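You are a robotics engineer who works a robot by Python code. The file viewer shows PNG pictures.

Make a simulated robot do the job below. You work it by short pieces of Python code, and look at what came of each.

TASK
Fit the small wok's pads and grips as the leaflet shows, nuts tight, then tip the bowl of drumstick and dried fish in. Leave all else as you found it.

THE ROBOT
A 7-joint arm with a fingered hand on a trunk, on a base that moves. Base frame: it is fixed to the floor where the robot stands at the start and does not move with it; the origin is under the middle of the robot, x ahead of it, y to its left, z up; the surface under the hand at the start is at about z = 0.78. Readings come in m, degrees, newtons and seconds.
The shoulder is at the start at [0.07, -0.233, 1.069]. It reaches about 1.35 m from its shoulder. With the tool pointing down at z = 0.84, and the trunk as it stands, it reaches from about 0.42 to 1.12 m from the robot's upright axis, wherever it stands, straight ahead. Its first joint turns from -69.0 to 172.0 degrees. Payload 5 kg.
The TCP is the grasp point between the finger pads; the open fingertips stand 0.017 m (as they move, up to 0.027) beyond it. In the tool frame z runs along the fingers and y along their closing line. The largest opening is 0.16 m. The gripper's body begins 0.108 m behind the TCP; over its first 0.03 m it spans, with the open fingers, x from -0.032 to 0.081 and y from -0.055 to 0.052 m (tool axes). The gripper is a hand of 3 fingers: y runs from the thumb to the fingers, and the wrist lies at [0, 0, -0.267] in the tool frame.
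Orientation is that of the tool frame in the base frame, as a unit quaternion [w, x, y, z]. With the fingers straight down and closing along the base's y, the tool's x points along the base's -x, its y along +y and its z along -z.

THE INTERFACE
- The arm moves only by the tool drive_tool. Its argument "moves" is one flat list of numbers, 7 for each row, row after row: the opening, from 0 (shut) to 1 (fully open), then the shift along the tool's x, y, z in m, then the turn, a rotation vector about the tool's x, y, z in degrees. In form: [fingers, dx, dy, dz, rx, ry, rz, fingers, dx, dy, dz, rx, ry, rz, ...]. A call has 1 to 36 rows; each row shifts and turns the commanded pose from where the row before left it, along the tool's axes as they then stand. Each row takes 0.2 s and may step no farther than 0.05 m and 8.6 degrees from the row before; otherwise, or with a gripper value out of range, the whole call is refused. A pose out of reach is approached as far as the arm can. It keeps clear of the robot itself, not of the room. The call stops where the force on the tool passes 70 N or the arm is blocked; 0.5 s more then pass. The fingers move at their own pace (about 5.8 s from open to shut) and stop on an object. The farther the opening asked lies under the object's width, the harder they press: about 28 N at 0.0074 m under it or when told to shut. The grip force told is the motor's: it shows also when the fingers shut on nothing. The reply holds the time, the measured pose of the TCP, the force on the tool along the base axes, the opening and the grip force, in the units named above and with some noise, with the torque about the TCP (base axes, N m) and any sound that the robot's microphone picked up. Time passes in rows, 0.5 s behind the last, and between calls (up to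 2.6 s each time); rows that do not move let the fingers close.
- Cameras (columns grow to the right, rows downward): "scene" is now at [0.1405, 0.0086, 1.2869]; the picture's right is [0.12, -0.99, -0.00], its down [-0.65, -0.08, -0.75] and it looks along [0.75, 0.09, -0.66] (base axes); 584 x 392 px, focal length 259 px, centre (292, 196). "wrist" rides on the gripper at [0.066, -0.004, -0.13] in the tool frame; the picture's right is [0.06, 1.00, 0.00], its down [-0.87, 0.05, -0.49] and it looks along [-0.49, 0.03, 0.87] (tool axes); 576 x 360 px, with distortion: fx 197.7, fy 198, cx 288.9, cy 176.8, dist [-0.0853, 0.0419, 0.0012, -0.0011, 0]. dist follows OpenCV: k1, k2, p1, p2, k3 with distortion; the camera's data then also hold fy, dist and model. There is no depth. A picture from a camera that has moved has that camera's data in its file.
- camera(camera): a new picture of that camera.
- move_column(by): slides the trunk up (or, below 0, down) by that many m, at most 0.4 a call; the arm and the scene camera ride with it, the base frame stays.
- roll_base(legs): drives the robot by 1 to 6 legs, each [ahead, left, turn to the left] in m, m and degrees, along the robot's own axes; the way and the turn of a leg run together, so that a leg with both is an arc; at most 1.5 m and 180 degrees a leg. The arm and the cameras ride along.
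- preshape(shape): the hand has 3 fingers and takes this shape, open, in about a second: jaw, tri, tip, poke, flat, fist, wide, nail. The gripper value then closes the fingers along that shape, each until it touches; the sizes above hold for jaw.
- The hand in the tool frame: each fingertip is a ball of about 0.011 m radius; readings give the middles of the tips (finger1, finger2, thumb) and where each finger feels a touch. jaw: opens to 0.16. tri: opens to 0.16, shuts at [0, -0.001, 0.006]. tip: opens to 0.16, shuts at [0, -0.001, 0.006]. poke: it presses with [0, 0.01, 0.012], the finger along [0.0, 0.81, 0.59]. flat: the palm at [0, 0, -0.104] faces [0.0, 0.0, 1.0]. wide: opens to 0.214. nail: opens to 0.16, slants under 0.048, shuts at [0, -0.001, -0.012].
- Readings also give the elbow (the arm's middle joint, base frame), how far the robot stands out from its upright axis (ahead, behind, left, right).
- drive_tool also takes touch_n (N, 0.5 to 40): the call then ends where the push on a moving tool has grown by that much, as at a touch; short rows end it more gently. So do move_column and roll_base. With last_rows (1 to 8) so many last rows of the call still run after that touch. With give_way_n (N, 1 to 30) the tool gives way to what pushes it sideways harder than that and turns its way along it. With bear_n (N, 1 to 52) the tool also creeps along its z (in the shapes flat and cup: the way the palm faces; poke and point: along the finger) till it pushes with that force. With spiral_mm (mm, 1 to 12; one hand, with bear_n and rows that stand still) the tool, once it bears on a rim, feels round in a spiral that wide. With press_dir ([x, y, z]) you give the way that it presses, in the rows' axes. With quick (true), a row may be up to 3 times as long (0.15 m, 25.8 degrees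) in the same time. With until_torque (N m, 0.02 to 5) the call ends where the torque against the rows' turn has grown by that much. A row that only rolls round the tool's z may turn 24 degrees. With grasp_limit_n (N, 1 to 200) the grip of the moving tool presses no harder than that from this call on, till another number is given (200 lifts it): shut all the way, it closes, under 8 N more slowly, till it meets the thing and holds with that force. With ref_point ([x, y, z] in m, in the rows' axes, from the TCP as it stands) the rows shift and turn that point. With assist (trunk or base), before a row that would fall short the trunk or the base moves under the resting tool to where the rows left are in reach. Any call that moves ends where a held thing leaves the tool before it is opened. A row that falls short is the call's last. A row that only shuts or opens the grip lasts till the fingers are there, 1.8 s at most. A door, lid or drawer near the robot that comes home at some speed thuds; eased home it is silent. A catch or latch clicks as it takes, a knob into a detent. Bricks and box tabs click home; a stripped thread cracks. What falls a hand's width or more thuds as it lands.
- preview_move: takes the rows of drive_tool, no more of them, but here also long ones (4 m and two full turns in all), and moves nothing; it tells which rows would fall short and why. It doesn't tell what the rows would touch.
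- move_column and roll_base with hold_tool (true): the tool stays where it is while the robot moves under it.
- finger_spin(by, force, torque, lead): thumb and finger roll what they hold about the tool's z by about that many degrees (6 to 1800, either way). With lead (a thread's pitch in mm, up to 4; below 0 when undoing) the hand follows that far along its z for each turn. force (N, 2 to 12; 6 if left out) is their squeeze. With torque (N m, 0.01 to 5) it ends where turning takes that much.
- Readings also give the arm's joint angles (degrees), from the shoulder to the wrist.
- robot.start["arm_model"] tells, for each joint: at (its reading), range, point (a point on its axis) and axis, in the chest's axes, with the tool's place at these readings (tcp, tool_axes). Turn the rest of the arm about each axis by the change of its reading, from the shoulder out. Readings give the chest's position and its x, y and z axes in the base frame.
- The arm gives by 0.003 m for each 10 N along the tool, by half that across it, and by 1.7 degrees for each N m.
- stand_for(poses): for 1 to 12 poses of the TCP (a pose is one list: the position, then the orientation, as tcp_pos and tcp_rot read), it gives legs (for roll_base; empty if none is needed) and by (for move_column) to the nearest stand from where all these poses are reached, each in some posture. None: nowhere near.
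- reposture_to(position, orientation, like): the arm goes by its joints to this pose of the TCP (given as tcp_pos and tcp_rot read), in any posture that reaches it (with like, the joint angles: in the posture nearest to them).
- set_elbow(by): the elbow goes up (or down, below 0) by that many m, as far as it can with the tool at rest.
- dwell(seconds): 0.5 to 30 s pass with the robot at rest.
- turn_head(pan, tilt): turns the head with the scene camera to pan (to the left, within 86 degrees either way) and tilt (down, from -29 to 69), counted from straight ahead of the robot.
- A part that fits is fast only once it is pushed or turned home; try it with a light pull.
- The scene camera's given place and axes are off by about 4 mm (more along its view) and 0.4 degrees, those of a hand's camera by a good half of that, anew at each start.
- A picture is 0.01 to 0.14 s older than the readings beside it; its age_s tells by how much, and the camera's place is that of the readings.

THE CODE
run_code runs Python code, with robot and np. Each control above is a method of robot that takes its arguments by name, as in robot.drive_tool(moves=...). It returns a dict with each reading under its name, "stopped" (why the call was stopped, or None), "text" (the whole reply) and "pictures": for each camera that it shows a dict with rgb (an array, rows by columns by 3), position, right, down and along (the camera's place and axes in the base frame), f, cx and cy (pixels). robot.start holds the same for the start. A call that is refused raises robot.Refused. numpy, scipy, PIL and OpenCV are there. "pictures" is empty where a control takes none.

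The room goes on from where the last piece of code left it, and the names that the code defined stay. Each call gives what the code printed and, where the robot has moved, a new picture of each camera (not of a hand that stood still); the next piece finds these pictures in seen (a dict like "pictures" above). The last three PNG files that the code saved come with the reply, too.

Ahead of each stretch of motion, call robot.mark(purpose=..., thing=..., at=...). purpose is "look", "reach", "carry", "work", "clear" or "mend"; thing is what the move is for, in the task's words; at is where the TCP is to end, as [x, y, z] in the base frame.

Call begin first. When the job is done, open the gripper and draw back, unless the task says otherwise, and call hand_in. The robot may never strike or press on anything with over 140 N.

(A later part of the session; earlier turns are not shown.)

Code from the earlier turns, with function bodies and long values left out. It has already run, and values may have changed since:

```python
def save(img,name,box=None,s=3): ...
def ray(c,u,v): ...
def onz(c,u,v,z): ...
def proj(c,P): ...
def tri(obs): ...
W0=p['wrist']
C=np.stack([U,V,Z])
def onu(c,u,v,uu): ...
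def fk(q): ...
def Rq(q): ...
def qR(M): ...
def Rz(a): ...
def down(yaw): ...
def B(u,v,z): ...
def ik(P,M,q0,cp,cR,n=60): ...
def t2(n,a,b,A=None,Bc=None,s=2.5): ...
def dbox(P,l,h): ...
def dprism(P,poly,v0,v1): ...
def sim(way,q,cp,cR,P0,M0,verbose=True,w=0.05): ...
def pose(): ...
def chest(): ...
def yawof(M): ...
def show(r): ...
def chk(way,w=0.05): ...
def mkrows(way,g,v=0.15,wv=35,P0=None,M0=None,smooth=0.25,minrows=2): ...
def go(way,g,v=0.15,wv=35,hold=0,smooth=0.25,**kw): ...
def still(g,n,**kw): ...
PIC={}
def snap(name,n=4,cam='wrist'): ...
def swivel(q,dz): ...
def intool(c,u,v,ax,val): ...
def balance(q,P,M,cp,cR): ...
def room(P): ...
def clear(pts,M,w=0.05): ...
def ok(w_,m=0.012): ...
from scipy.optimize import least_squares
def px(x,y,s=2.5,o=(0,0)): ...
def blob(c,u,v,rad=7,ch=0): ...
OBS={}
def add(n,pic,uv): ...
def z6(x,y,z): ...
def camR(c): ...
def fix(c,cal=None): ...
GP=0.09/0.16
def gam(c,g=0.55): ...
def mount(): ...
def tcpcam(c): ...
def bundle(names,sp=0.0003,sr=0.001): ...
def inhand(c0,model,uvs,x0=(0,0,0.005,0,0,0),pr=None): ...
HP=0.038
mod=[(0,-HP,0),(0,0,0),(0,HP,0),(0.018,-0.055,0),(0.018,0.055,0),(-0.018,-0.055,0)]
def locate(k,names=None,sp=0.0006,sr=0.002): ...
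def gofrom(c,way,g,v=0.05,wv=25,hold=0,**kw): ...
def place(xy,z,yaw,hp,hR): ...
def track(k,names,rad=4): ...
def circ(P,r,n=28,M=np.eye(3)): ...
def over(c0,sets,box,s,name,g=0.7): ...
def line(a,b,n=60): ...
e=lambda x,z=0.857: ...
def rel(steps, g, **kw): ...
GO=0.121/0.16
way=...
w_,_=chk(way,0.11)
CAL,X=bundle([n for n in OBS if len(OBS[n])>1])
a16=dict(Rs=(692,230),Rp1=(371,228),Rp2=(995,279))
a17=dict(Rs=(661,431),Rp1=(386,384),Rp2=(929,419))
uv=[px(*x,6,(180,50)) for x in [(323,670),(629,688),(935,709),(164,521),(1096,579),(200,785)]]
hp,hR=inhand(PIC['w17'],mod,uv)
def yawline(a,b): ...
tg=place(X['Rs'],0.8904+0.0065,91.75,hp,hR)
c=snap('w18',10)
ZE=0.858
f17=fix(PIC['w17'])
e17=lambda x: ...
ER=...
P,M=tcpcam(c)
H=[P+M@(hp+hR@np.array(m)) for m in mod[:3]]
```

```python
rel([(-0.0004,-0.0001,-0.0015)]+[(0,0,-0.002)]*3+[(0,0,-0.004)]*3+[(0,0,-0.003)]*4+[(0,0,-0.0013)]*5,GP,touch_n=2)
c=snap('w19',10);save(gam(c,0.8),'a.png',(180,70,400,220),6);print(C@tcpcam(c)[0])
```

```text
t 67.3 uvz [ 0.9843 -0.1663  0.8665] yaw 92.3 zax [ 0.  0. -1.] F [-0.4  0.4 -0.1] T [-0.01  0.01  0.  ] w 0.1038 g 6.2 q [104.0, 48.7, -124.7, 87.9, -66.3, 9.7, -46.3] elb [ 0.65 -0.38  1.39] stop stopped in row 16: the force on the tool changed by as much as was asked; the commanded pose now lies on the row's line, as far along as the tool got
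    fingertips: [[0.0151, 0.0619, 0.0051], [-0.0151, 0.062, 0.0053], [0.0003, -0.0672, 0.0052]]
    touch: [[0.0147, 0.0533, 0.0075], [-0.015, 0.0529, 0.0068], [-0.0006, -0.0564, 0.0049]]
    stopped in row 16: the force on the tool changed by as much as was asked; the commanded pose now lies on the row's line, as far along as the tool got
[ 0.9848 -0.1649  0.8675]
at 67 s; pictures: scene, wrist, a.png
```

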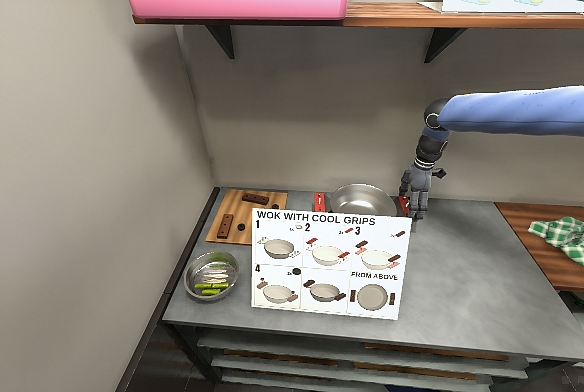

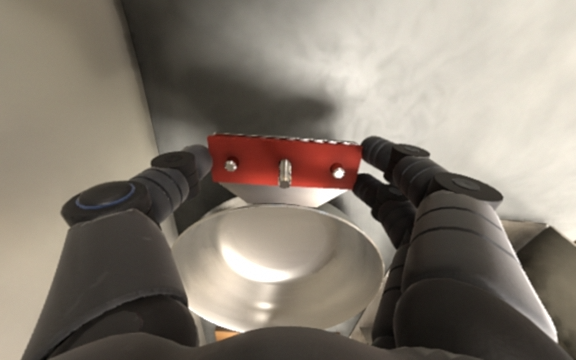

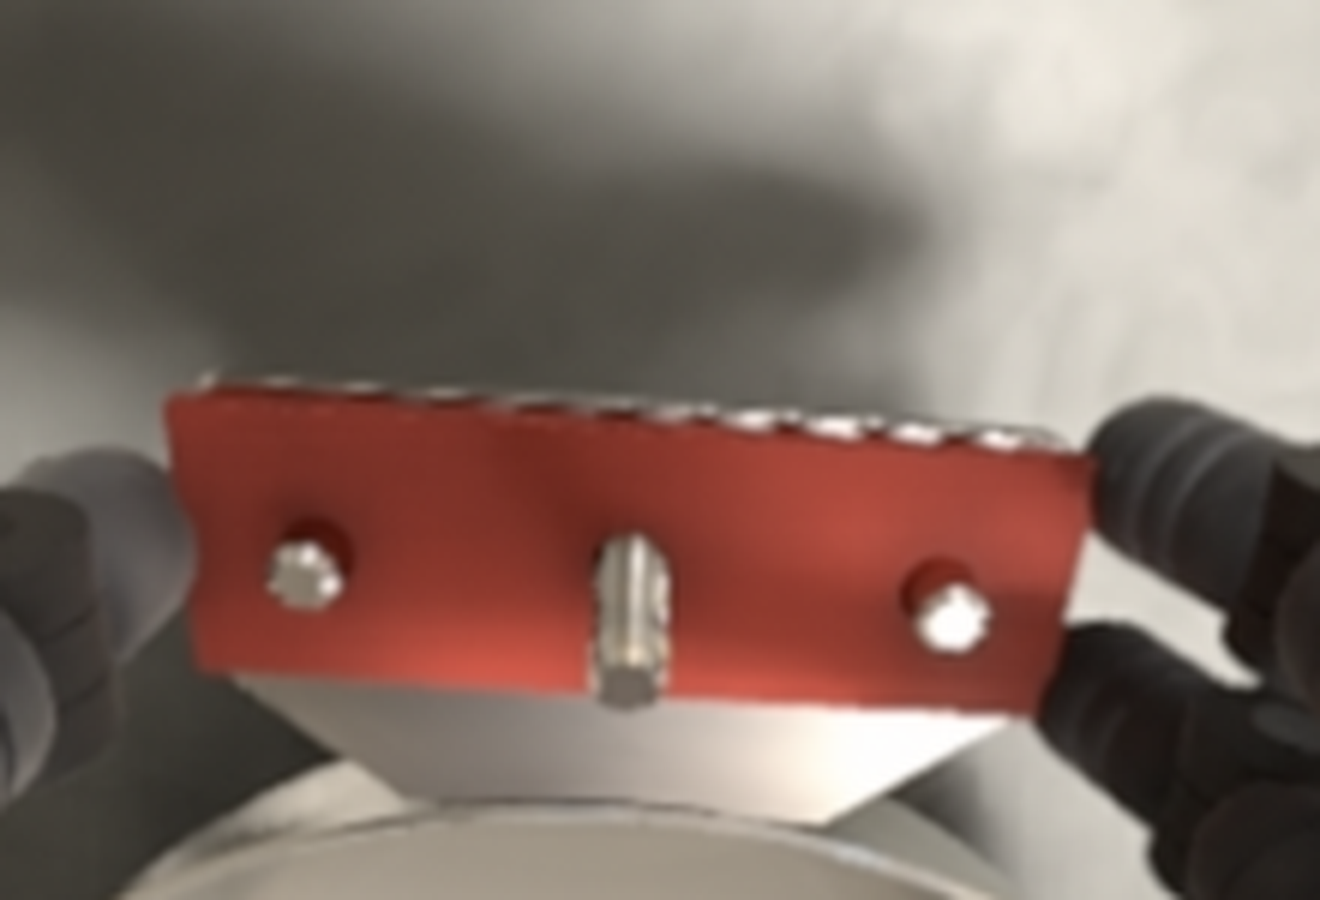

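```python
def fitcircle(obs,x0):
    def res(x):
        e=[]
        for c,pts in obs:
            Q=proj(c,circ(B(*x[:3]),x[3],1500))
            e+=[np.min(np.linalg.norm(Q-p_,axis=1)) for p_ in pts]
        return e
    s=least_squares(res,x0,x_scale=0.01,diff_step=1e-3);print(s.x,np.round(s.fun,1));return s.x
obs=[(fix(PIC['w2']),[px(*x) for x in [(646,30),(665,130),(720,220),(850,275),(960,240),(1040,160),(1092,50)]]),
     (fix(W0),[px(*x) for x in [(605,465),(720,368),(831,465),(715,557),(640,530),(800,400)]]),
     (fix(PIC['w4']),[px(*x) for x in [(440,634),(540,660),(600,705),(619,755),(580,805),(510,823)]])]
BW=fitcircle(obs,[0.67,0.485,0.83,0.08])
rim=circ(B(*BW[:3]),BW[3],80)
over(PIC['w1'],[rim],(220,125,360,245),8,'a.png')
over(PIC['w4'],[rim],(150,210,290,345),8,'b.png')
over(PIC['w2'],[rim],(240,0,460,130),6,'c.png',1)
```

```text
[0.6703 0.488  0.8246 0.0849] [1.6 0.1 0.2 0.3 0.2 0.6 1.  0.5 0.5 0.4 1.2 1.1 1.  0.9 1.3 0.5 1.3 0.6 0.6]
at 67 s; pictures: a.png, b.png, c.png
```

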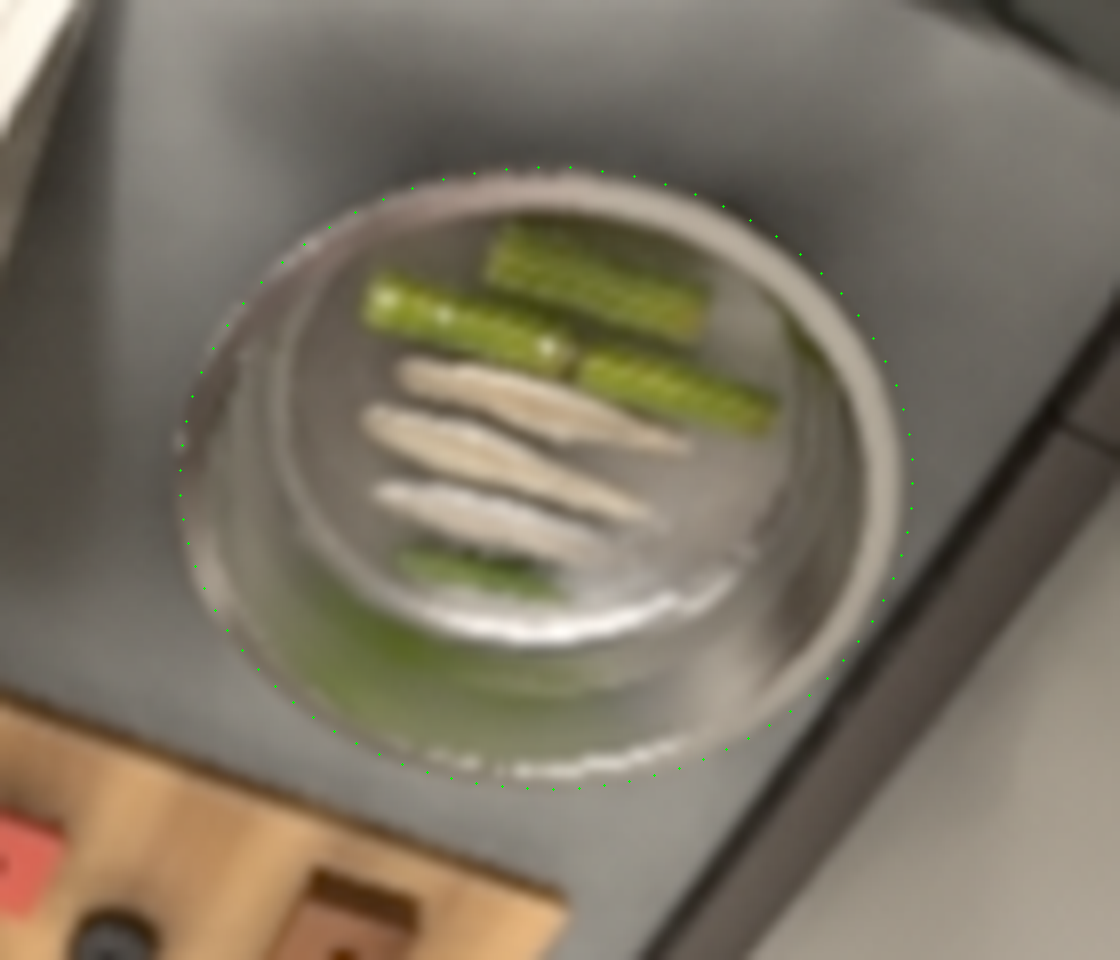

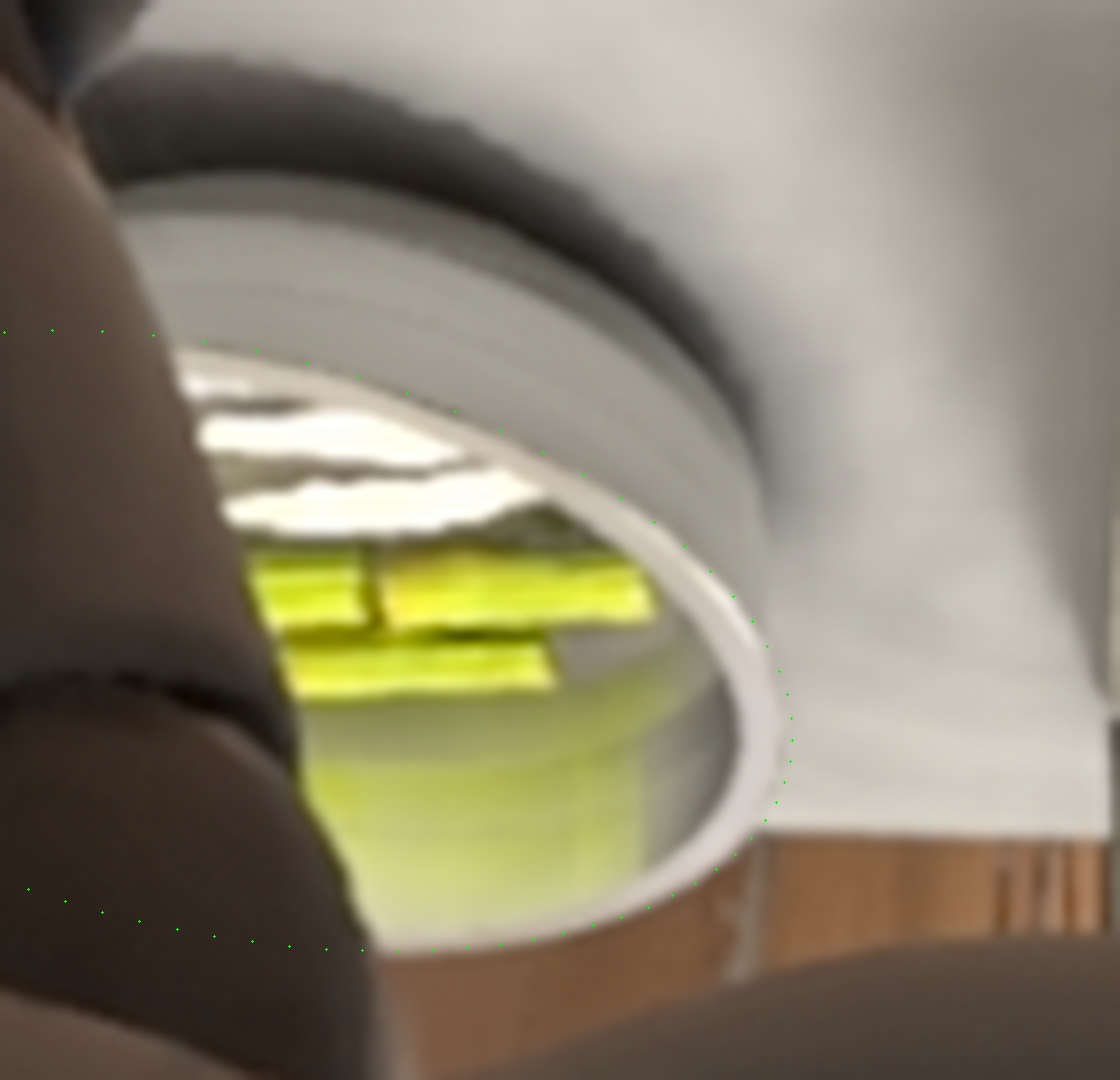

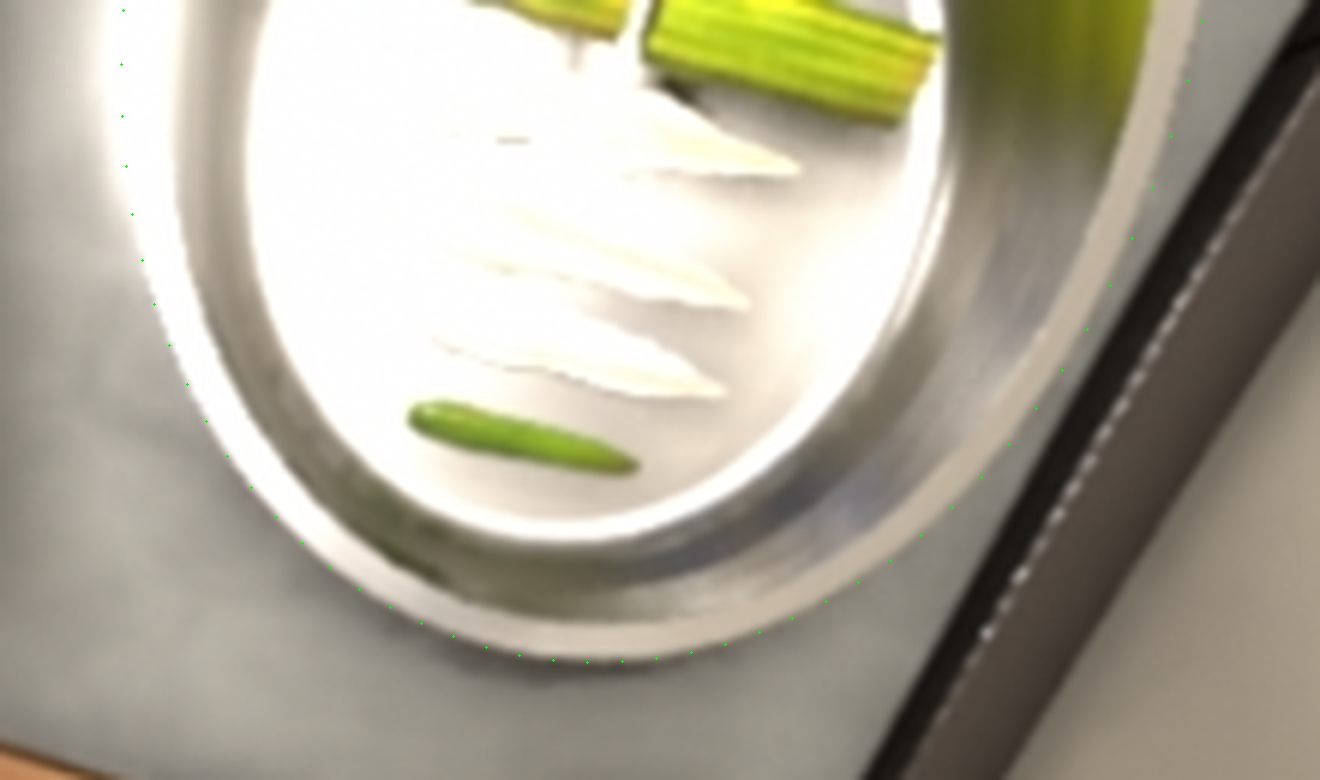

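```python
robot.mark(purpose="clear",thing="second pad",at=list(B(0.985,-0.16,0.905)))
still(GO,1)
robot.mark(purpose="reach",thing="first grip",at=list(B(0.8851,0.509,0.8108)))
way=[(B(0.985,-0.16,0.903),down(92.3)),(B(0.975,0.0,0.914),down(92.3)),(B(0.965,0.2,0.914),down(92.5)),(B(0.89,0.50,0.85),down(92.5)),(B(0.8845,0.509,0.835),down(92.5))]
w_,_=chk(way,0.12)
if ok(w_,0.015):
    go(way,GO,v=0.16,hold=1)
    c=snap('w20',8);save(gam(c,0.8),'a.png',None,2.5)
    print(C@tcpcam(c)[0])
```

```text
t 68.5 uvz [ 0.9845 -0.1663  0.8663] yaw 92.3 zax [ 0.  0. -1.] F [-0.8  0.6  0.2] T [ 0.   -0.01  0.01] w 0.1184 g 0.0 q [104.0, 48.7, -124.7, 87.9, -66.3, 9.7, -46.3] elb [ 0.65 -0.38  1.39] stop None
    mean force: [-0.21, -0.12, 0.62]
    fingertips: [[0.0154, 0.0709, 0.0062], [-0.0155, 0.0701, 0.0054], [0.0001, -0.0732, 0.0047]]
[ 0.985 -0.16   0.903] [ 106.   48. -124.   88.  -69.   11.  -46.] e0.0000 elb [ 0.65 -0.39  1.41] {'back': (0.042, 'fing')}
[0.975 0.    0.914] [ 104.   38. -120.   92.  -69.   11.  -33.] e0.0000 elb [ 0.7  -0.3   1.41] {'back': (0.044, 'fing')}
[0.965 0.2   0.914] [ 101.   22. -115.   87.  -70.   11.  -21.] e0.0000 elb [ 0.76 -0.15  1.41] {'shelf': (0.049, 'fore')}
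[0.89 0.5  0.85] [  94.   -5. -112.   69.  -70.   12.  -10.] e0.0000 elb [0.76 0.11 1.34] {'left': (0.046, 'w5')}
[0.884 0.509 0.835] [  93.   -6. -113.   68.  -70.   11.  -10.] e0.0001 elb [0.75 0.12 1.33] {'left': (0.037, 'w5')}
t 73.7 uvz [0.8823 0.5084 0.8377] yaw 92.5 zax [-0.006  0.002 -1.   ] F [ 0.5 -0.9 -0.6] T [-0.02  0.    0.02] w 0.1186 g 0.1 q [93.5, -4.9, -111.9, 70.3, -70.1, 10.6, -8.6] elb [0.75 0.12 1.33] stop None
    fingertips: [[0.0154, 0.0709, 0.0062], [-0.0155, 0.0701, 0.0054], [0.0001, -0.0732, 0.0047]]
[0.8801 0.5092 0.8382]
at 74 s; pictures: scene, wrist, a.png
```

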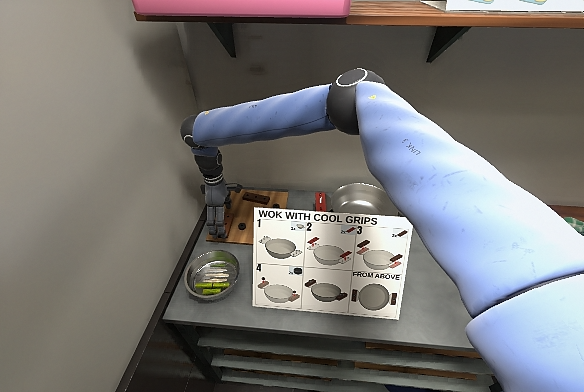

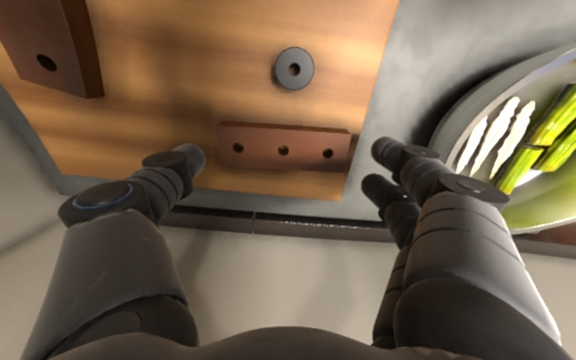

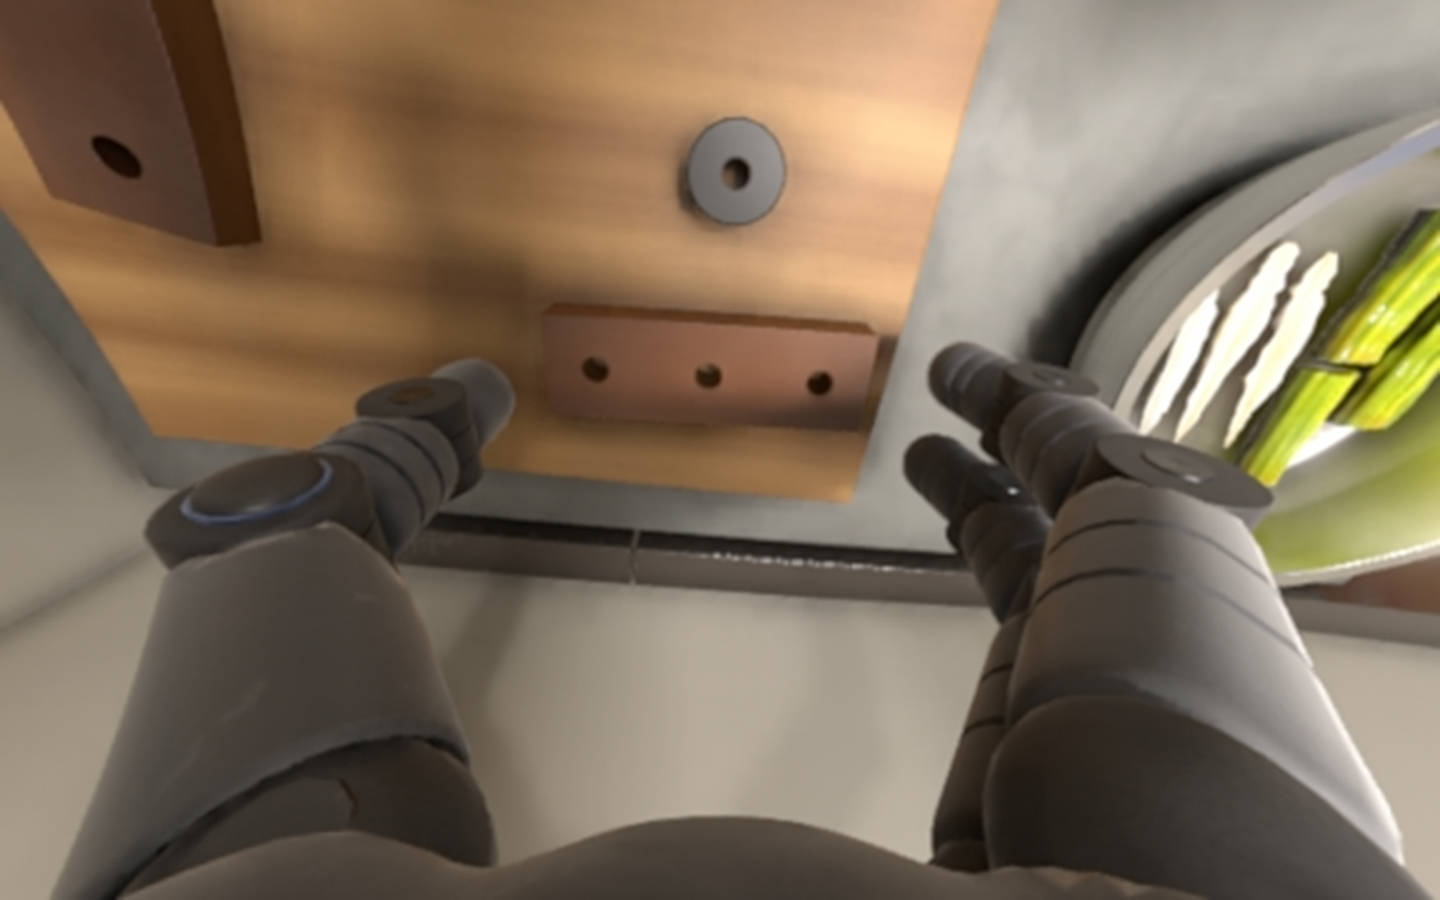

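```python
c=snap('w21',8);print(C@tcpcam(c)[0],C@tcpcam(seen['wrist'])[0])
for n,x in dict(g1a=(820,382),g1b=(708,375),g1c=(595,369),n1c=(736,174),g2c=(116,157)).items(): add(n,'w21',px(*x))
c21=locate('w21');print(C@tcpcam(c21)[0],yawof(tcpcam(c21)[1]))
over(c21,[circ(X[n],0.0045) for n in ('g1a','g1b','g1c','n1c')],(200,40,380,190),7,'a.png')
```

```text
[0.8801 0.5092 0.8382] [0.8801 0.5092 0.8382]
locate w21 5 [-1.5  0.3  0.2 -1.4 -0.7  4.1] rms px 0.1903257688986341
[0.8816 0.5099 0.8383] 92.37786198735428
at 74 s; pictures: a.png
```

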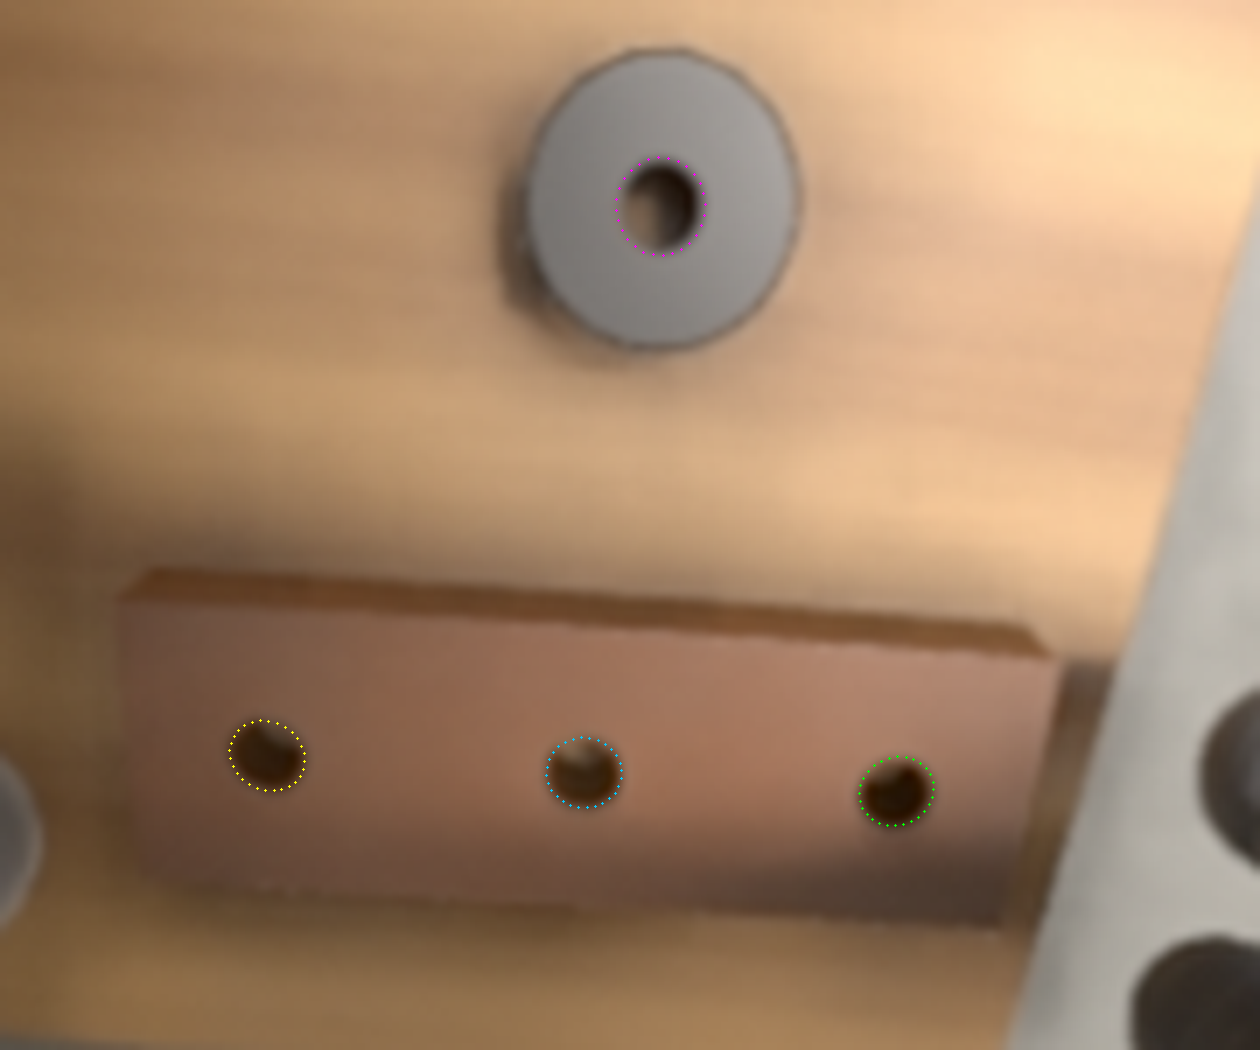

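```python
r=gofrom(c21,[(B(0.8838,0.509,0.830),down(92.7)),(B(0.8838,0.509,0.8118),down(92.7))],GO,v=0.03,touch_n=3)
if not r['stopped']:
    still(GP,3,grasp_limit_n=8)
c=snap('w22',8);save(gam(c),'a.png',(140,90,440,240),5);print(C@tcpcam(c)[0])
```

```text
t 75.3 uvz [0.8846 0.5074 0.8098] yaw 92.9 zax [ 0.004  0.002 -1.   ] F [ 1.1 -0.5 -0.5] T [-0.01 -0.02  0.01] w 0.1186 g 0.0 q [91.8, -5.2, -113.0, 69.0, -68.7, 9.3, -9.8] elb [0.75 0.12 1.32] stop None
    fingertips: [[0.0154, 0.0709, 0.0062], [-0.0155, 0.0701, 0.0054], [0.0001, -0.0732, 0.0047]]
t 77.3 uvz [0.8844 0.5074 0.8102] yaw 93.1 zax [ 0.002  0.003 -1.   ] F [-0.   1.2  2.9] T [0.05 0.11 0.  ] w 0.1056 g 8.0 q [91.8, -5.2, -112.9, 69.0, -68.6, 9.3, -9.9] elb [0.75 0.12 1.32] stop None
    mean force: [-0.12, 0.03, 1.15]
    fingertips: [[0.0147, 0.0622, 0.0059], [-0.0148, 0.063, 0.0069], [0.0002, -0.0661, 0.0051]]
    touch: [[0.0163, 0.0545, 0.0074], [-0.0138, 0.0587, 0.0114], [0.0005, -0.0562, 0.0044]]
[0.8848 0.5074 0.8105]
at 77 s; pictures: scene, wrist, a.png
```

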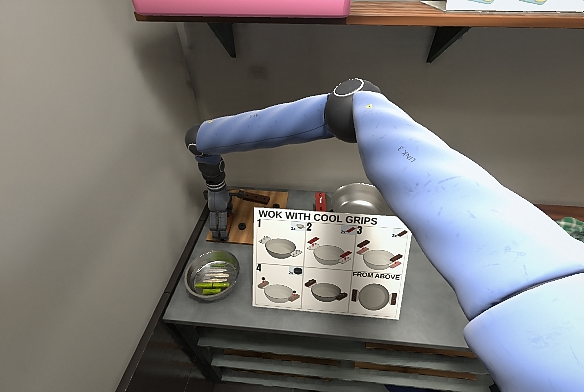

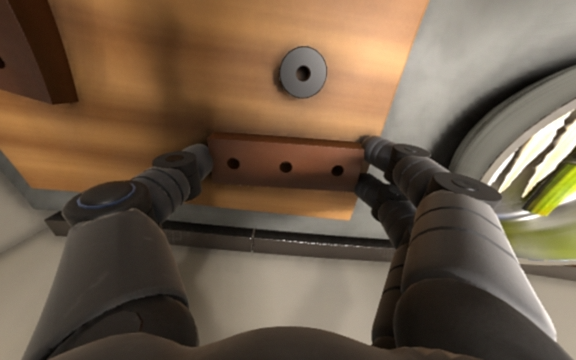

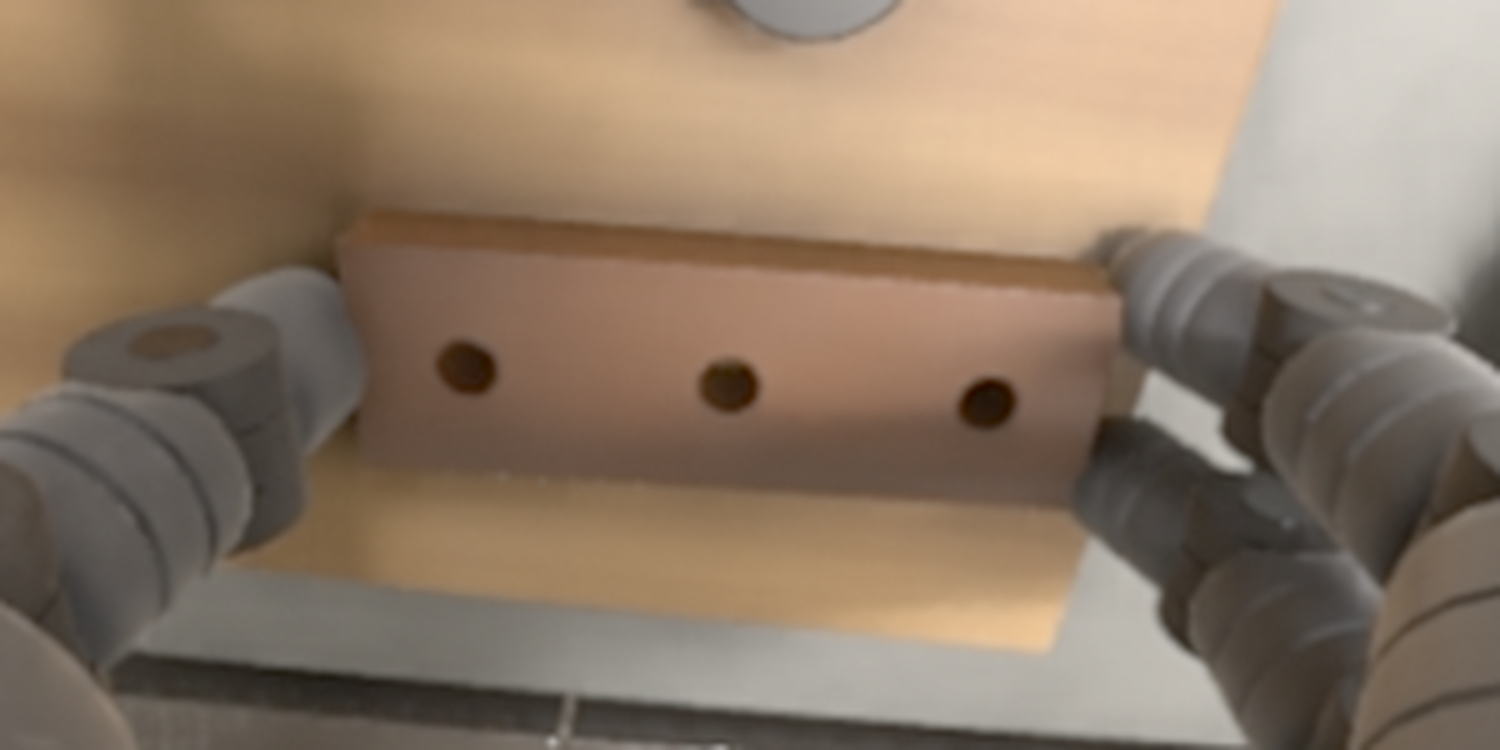

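```python
robot.mark(purpose="carry",thing="first grip to the wok's right ear",at=list(B(0.985,-0.166,0.879)))
way=[(B(0.885,0.507,0.845),down(93)),(B(0.965,0.24,0.922),down(92.5)),(B(0.98,0.05,0.925),down(92)),(B(0.985,-0.141,0.921),down(92))]
w_,_=chk(way,0.11)
if ok(w_,0.015):
    r=go(way,GP,v=0.12,hold=3)
    c=snap('w23',8);save(gam(c,0.8),'a.png',(180,70,400,220),6);print(C@tcpcam(c)[0])
```

```text
[0.885 0.507 0.845] [  94.   -5. -112.   70.  -70.   11.  -10.] e0.0000 elb [0.76 0.12 1.34] {'left': (0.039, 'w5')}
[0.965 0.24  0.922] [ 101.   20. -114.   85.  -71.   12.  -20.] e0.0000 elb [ 0.76 -0.12  1.41] {'shelf': (0.046, 'fore')}
[0.98  0.05  0.925] [ 104.   35. -118.   90.  -71.   11.  -30.] e0.0000 elb [ 0.72 -0.26  1.42] {'shelf': (0.045, 'fore')}
[ 0.985 -0.141  0.921] [ 107.   48. -123.   89.  -70.   12.  -45.] e0.0000 elb [ 0.65 -0.38  1.41] {'br2': (0.049, 'w5'), 'back': (0.047, 'fing')}
t 84.8 uvz [ 0.9843 -0.1397  0.9236] yaw 92.2 zax [-0.    -0.004 -1.   ] F [ 0.   0.2 -1.1] T [ 0.   -0.01  0.  ] w 0.1055 g 8.4 q [107.2, 47.9, -122.4, 89.9, -70.8, 11.0, -43.9] elb [ 0.65 -0.38  1.42] stop None
    mean force: [0.06, 0.04, -0.3]
    fingertips: [[0.0147, 0.0622, 0.0059], [-0.016, 0.0627, 0.0063], [0.0002, -0.0661, 0.0051]]
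    touch: [[0.0148, 0.054, 0.0055], [-0.0152, 0.0539, 0.0065], [0.0001, -0.0565, 0.0052]]
[ 0.9838 -0.1385  0.9242]
at 85 s; pictures: scene, wrist, a.png
```

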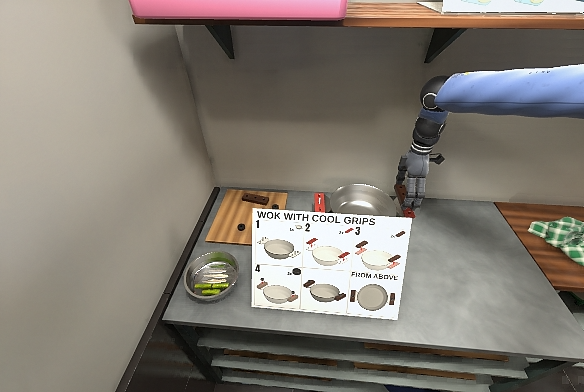

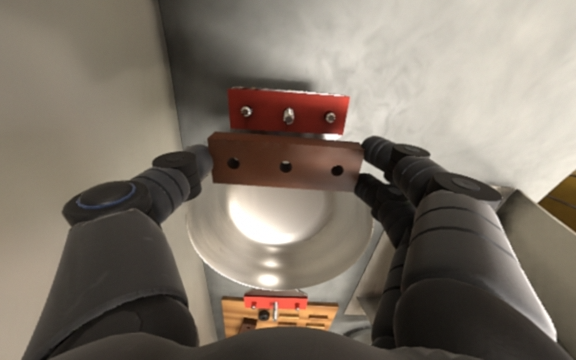

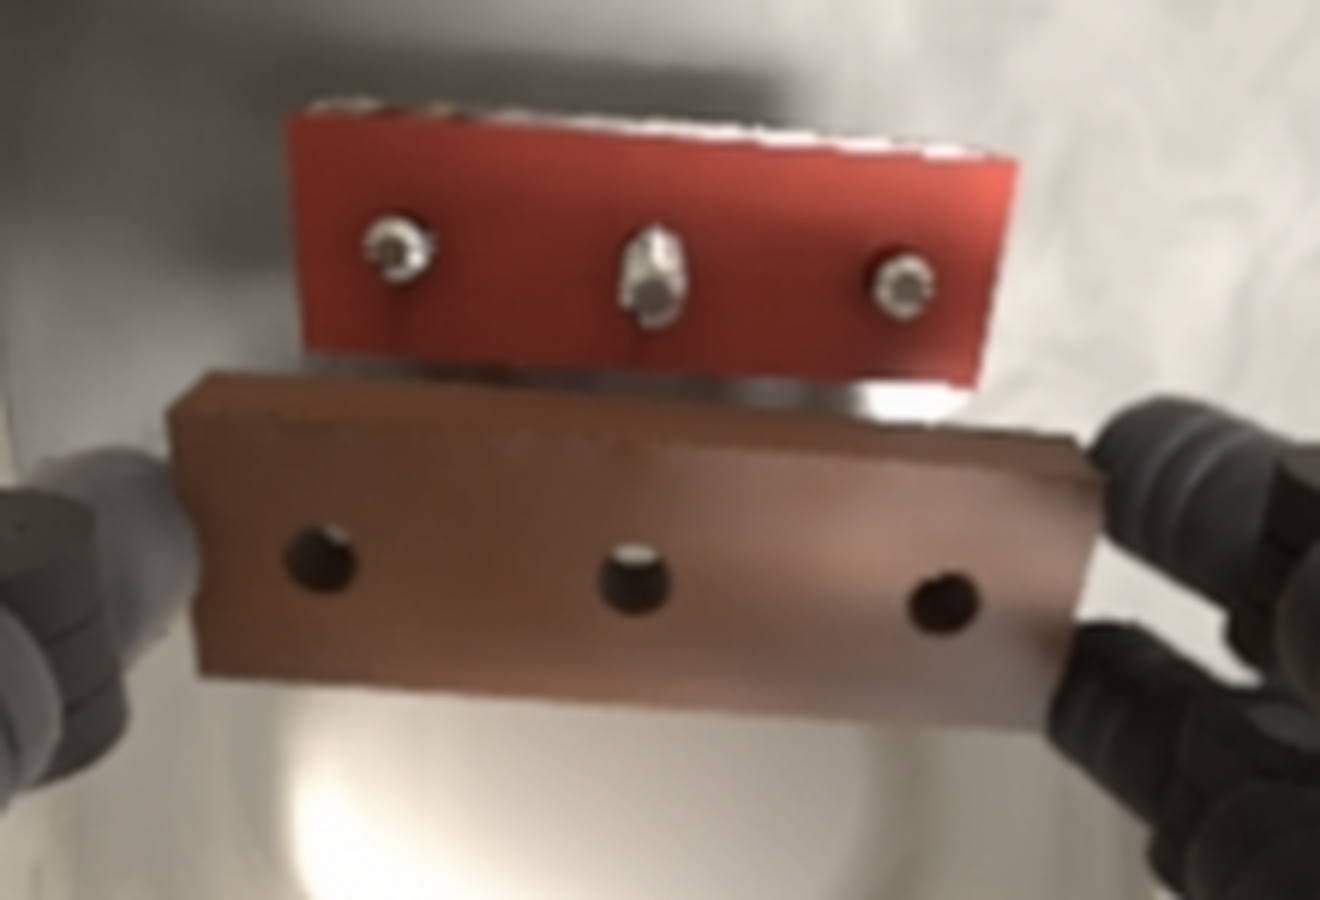

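```python
p6=lambda x:px(*x,6,(180,70))
for n,x in dict(Rs=(651,299),Rp1=(392,252),Rp2=(905,288)).items():add(n,'w23',p6(x))
c23=locate('w23',sp=0.0008);print(C@tcpcam(c23)[0])
for n,x in dict(Rc1=(286,116),Rc2=(1019,163),Rc3=(978,389),Rc4=(305,350)).items():
    add(n,'w23',p6(x));X[n]=onz(fix(c23),*p6(x),0.861);print(n,C@X[n])
for TH in (0.014,0.016,0.018):
    gmod=[(0,-HP,0),(0,0,0),(0,HP,0),(0.018,-0.055,0),(0.018,0.055,0),(-0.018,-0.055,0),(-0.018,0.055,0),(0.018,-0.055,TH),(0.018,0.055,TH)]
    uv=[p6(x) for x in [(321,559),(635,580),(945,602),(167,413),(1108,474),(199,678),(1053,731),(211,372),(1075,437)]]
    inhand(c23,gmod,uv)
```

```text
locate w23 3 [-0.5 -0.9 -0.5  0.6 -0.4 -0.2] rms px 0.17248220372436873
[ 0.9845 -0.1396  0.9242]
Rc1 [ 1.0427 -0.1809  0.861 ]
Rc2 [ 0.9322 -0.1853  0.861 ]
Rc3 [ 0.9307 -0.1498  0.861 ]
Rc4 [ 1.041  -0.1453  0.861 ]
in hand [-0.001  -0.0011  0.0031] [-0.8467 -1.5152  0.192 ] [ 0.2  0.2 -0.1  0.  -0.3 -0.2  0.1 -0.8  0.8 -0.2  0.3  0.3 -1.1  0.4 -0.2  0.6  0.3 -0.3]
in hand [-0.0009 -0.0011  0.0027] [-0.824  -1.5069  0.1986] [ 0.1  0.4 -0.1  0.2 -0.2  0.  -0.1 -0.6  0.9 -0.1  0.2  0.5 -1.   0.7  0.5  0.  -0.4 -1. ]
in hand [-0.0009 -0.0011  0.0024] [-0.7977 -1.7918  0.2084] [ 0.   0.5 -0.1  0.4 -0.1  0.2 -0.3 -0.6  1.  -0.  -0.   0.7 -0.8  0.9  1.3 -0.5 -1.1 -1.6]
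at 85 s; pictures: none, as the robot has not moved
```

```python
TH=0.015
gmod=[(0,-HP,0),(0,0,0),(0,HP,0),(0.018,-0.055,0),(0.018,0.055,0),(-0.018,-0.055,0),(-0.018,0.055,0),(0.018,-0.055,TH),(0.018,0.055,TH)]
hp,hR=inhand(c23,gmod,uv,pr=0.006);hb=hp+hR@[0,0,TH];print(hb)
tg=place(X['Rs'],0.8904+0.003,91.75,hb,hR);print(C@tg[0],yawof(tg[1]))
gofrom(c23,[(tg[0]+[0,0,0.005],tg[1]),tg],GP,v=0.04,hold=2)
c=snap('w24',10);print(C@tcpcam(c)[0])
def gcheck(c,side):
    P,M=tcpcam(c);H=[P+M@(hb+hR@np.array(m)) for m in mod[:3]]
    for h,n in zip(H,[side+'p1',side+'s',side+'p2']):print(C@(h-X[n])*1000)
gcheck(c,'R')
def outline(s): return np.concatenate([line(X[s+'c%d'%(i+1)],X[s+'c%d'%((i+1)%4+1)],50 if i%2==0 else 18) for i in range(4)])
over(c,[outline('R'),circ(X['Rs'],0.004)],(210,100,360,190),9,'a.png',0.8)
over(c23,[outline('R'),circ(X['Rs'],0.004)],(210,70,360,160),9,'b.png',0.8)
```

```text
in hand [-0.001  -0.0009  0.003 ] [-0.3911 -0.4279  0.3707] [ 0.3  0.4  0.1  0.2 -0.2 -0.1 -0.1 -0.5  0.9  0.1  0.4  0.3 -1.3  0.2 -0.1  0.1 -0.  -0.8 -0.3 -0.4]
[-0.0012 -0.0008  0.018 ]
[ 0.9855 -0.1668  0.9114] 92.12220351606
t 86.5 uvz [ 0.9866 -0.1673  0.9113] yaw 92.1 zax [ 0.005 -0.003 -1.   ] F [ 0.8 -0.3 -0.1] T [ 0.03 -0.01  0.01] w 0.1055 g 7.8 q [107.2, 49.4, -123.9, 89.1, -69.3, 10.7, -46.1] elb [ 0.64 -0.38  1.41] stop None
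    mean force: [0.18, -0.02, -0.75]
    fingertips: [[0.0147, 0.0622, 0.0059], [-0.016, 0.0627, 0.0063], [0.0002, -0.0661, 0.0051]]
    touch: [[0.0147, 0.0539, 0.0065], [-0.0143, 0.0542, 0.0064], [0.0003, -0.0562, 0.0059]]
[ 0.9857 -0.1672  0.911 ]
[-0.0382 -0.3483 20.8909]
[ 0.2525 -0.2664  2.5941]
[ 0.2995 -0.4335 20.8585]
at 87 s; pictures: scene, wrist, a.png, b.png
```

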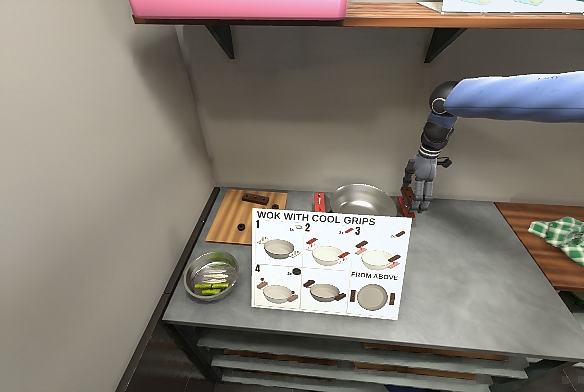

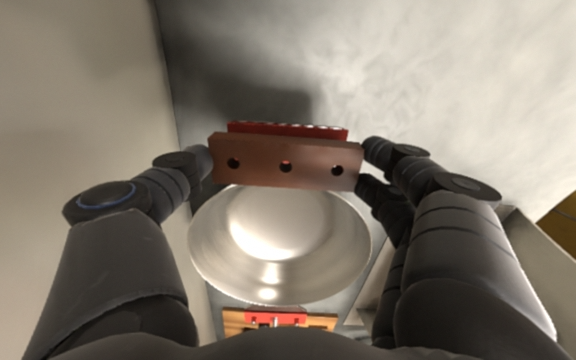

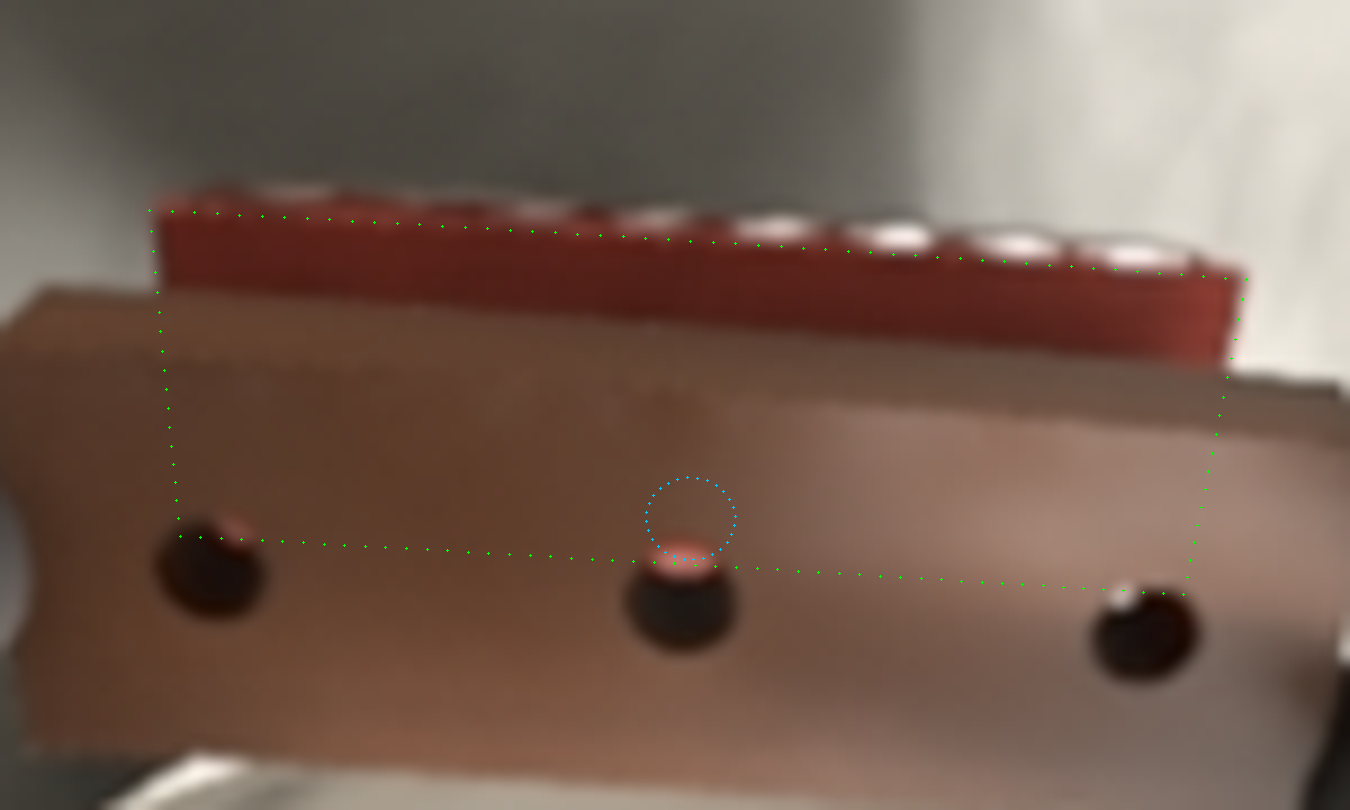

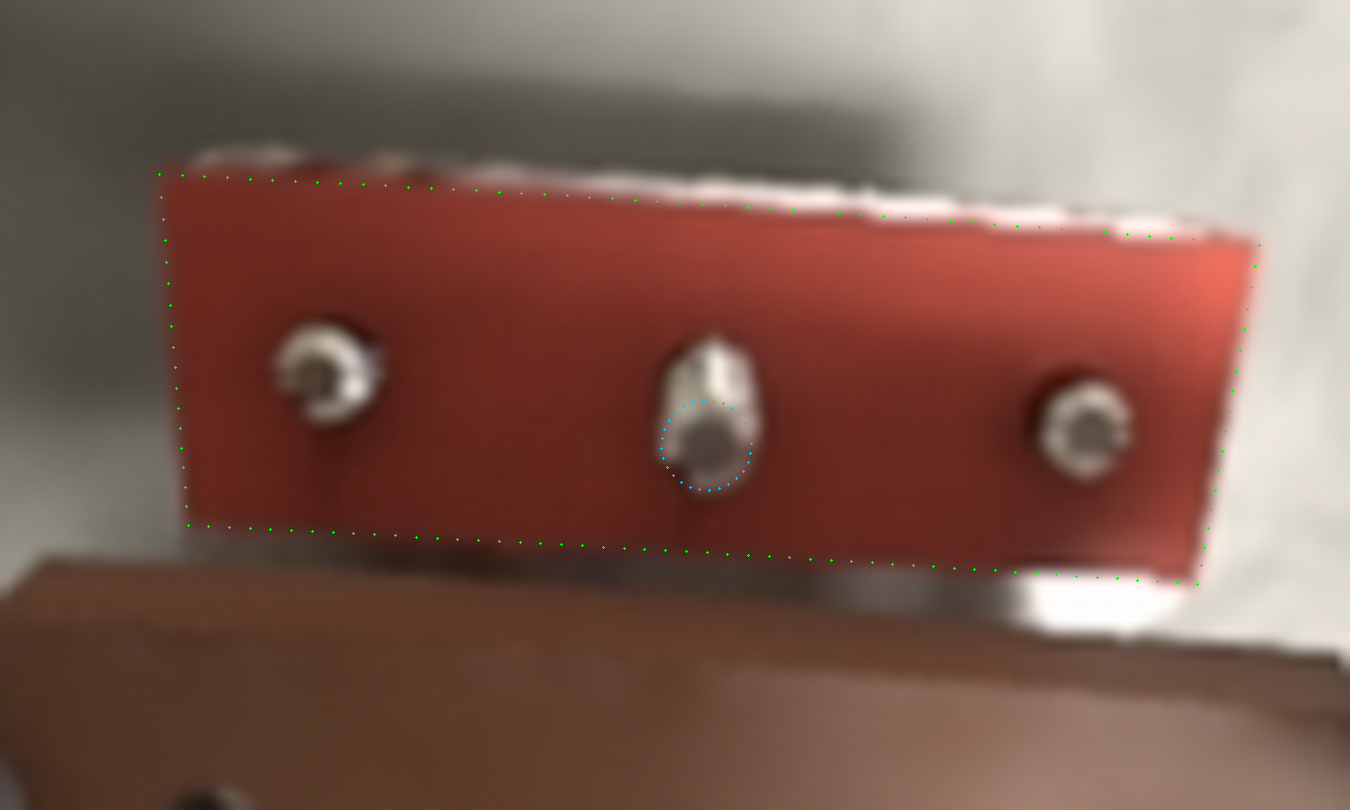

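```python
rel([(-0.0002,-0.0001,-0.0015)]+[(0,0,-0.002)]*3+[(0,0,-0.004)]*3+[(0,0,-0.0025)]*4+[(0,0,-0.0013)]*5,GP,touch_n=2.5)
c=snap('w25',10);save(gam(c,0.7),'a.png',(180,70,400,220),6);print(C@tcpcam(c)[0]);gcheck(c,'R')
```

```text
t 90.0 uvz [ 0.9863 -0.1677  0.8813] yaw 92.1 zax [ 0.003 -0.002 -1.   ] F [-1.2  0.2  0.8] T [0.03 0.02 0.01] w 0.1053 g 8.0 q [104.6, 49.2, -123.8, 88.3, -67.5, 9.5, -46.3] elb [ 0.65 -0.39  1.4 ] stop stopped in row 15: the force on the tool changed by as much as was asked; the commanded pose now lies on the row's line, as far along as the tool got
    fingertips: [[0.0147, 0.0622, 0.0059], [-0.0145, 0.0628, 0.0072], [0.0004, -0.0645, 0.0051]]
    touch: [[0.0151, 0.0538, 0.0065], [-0.0149, 0.0538, 0.0067], [0.0005, -0.0557, 0.0058]]
    stopped in row 15: the force on the tool changed by as much as was asked; the commanded pose now lies on the row's line, as far along as the tool got
[ 0.9855 -0.1671  0.8807]
[-0.2566 -0.2424 -9.4006]
[  0.0322  -0.1001 -27.6542]
[ 0.0773 -0.2067 -9.3466]
at 90 s; pictures: scene, wrist, a.png
```

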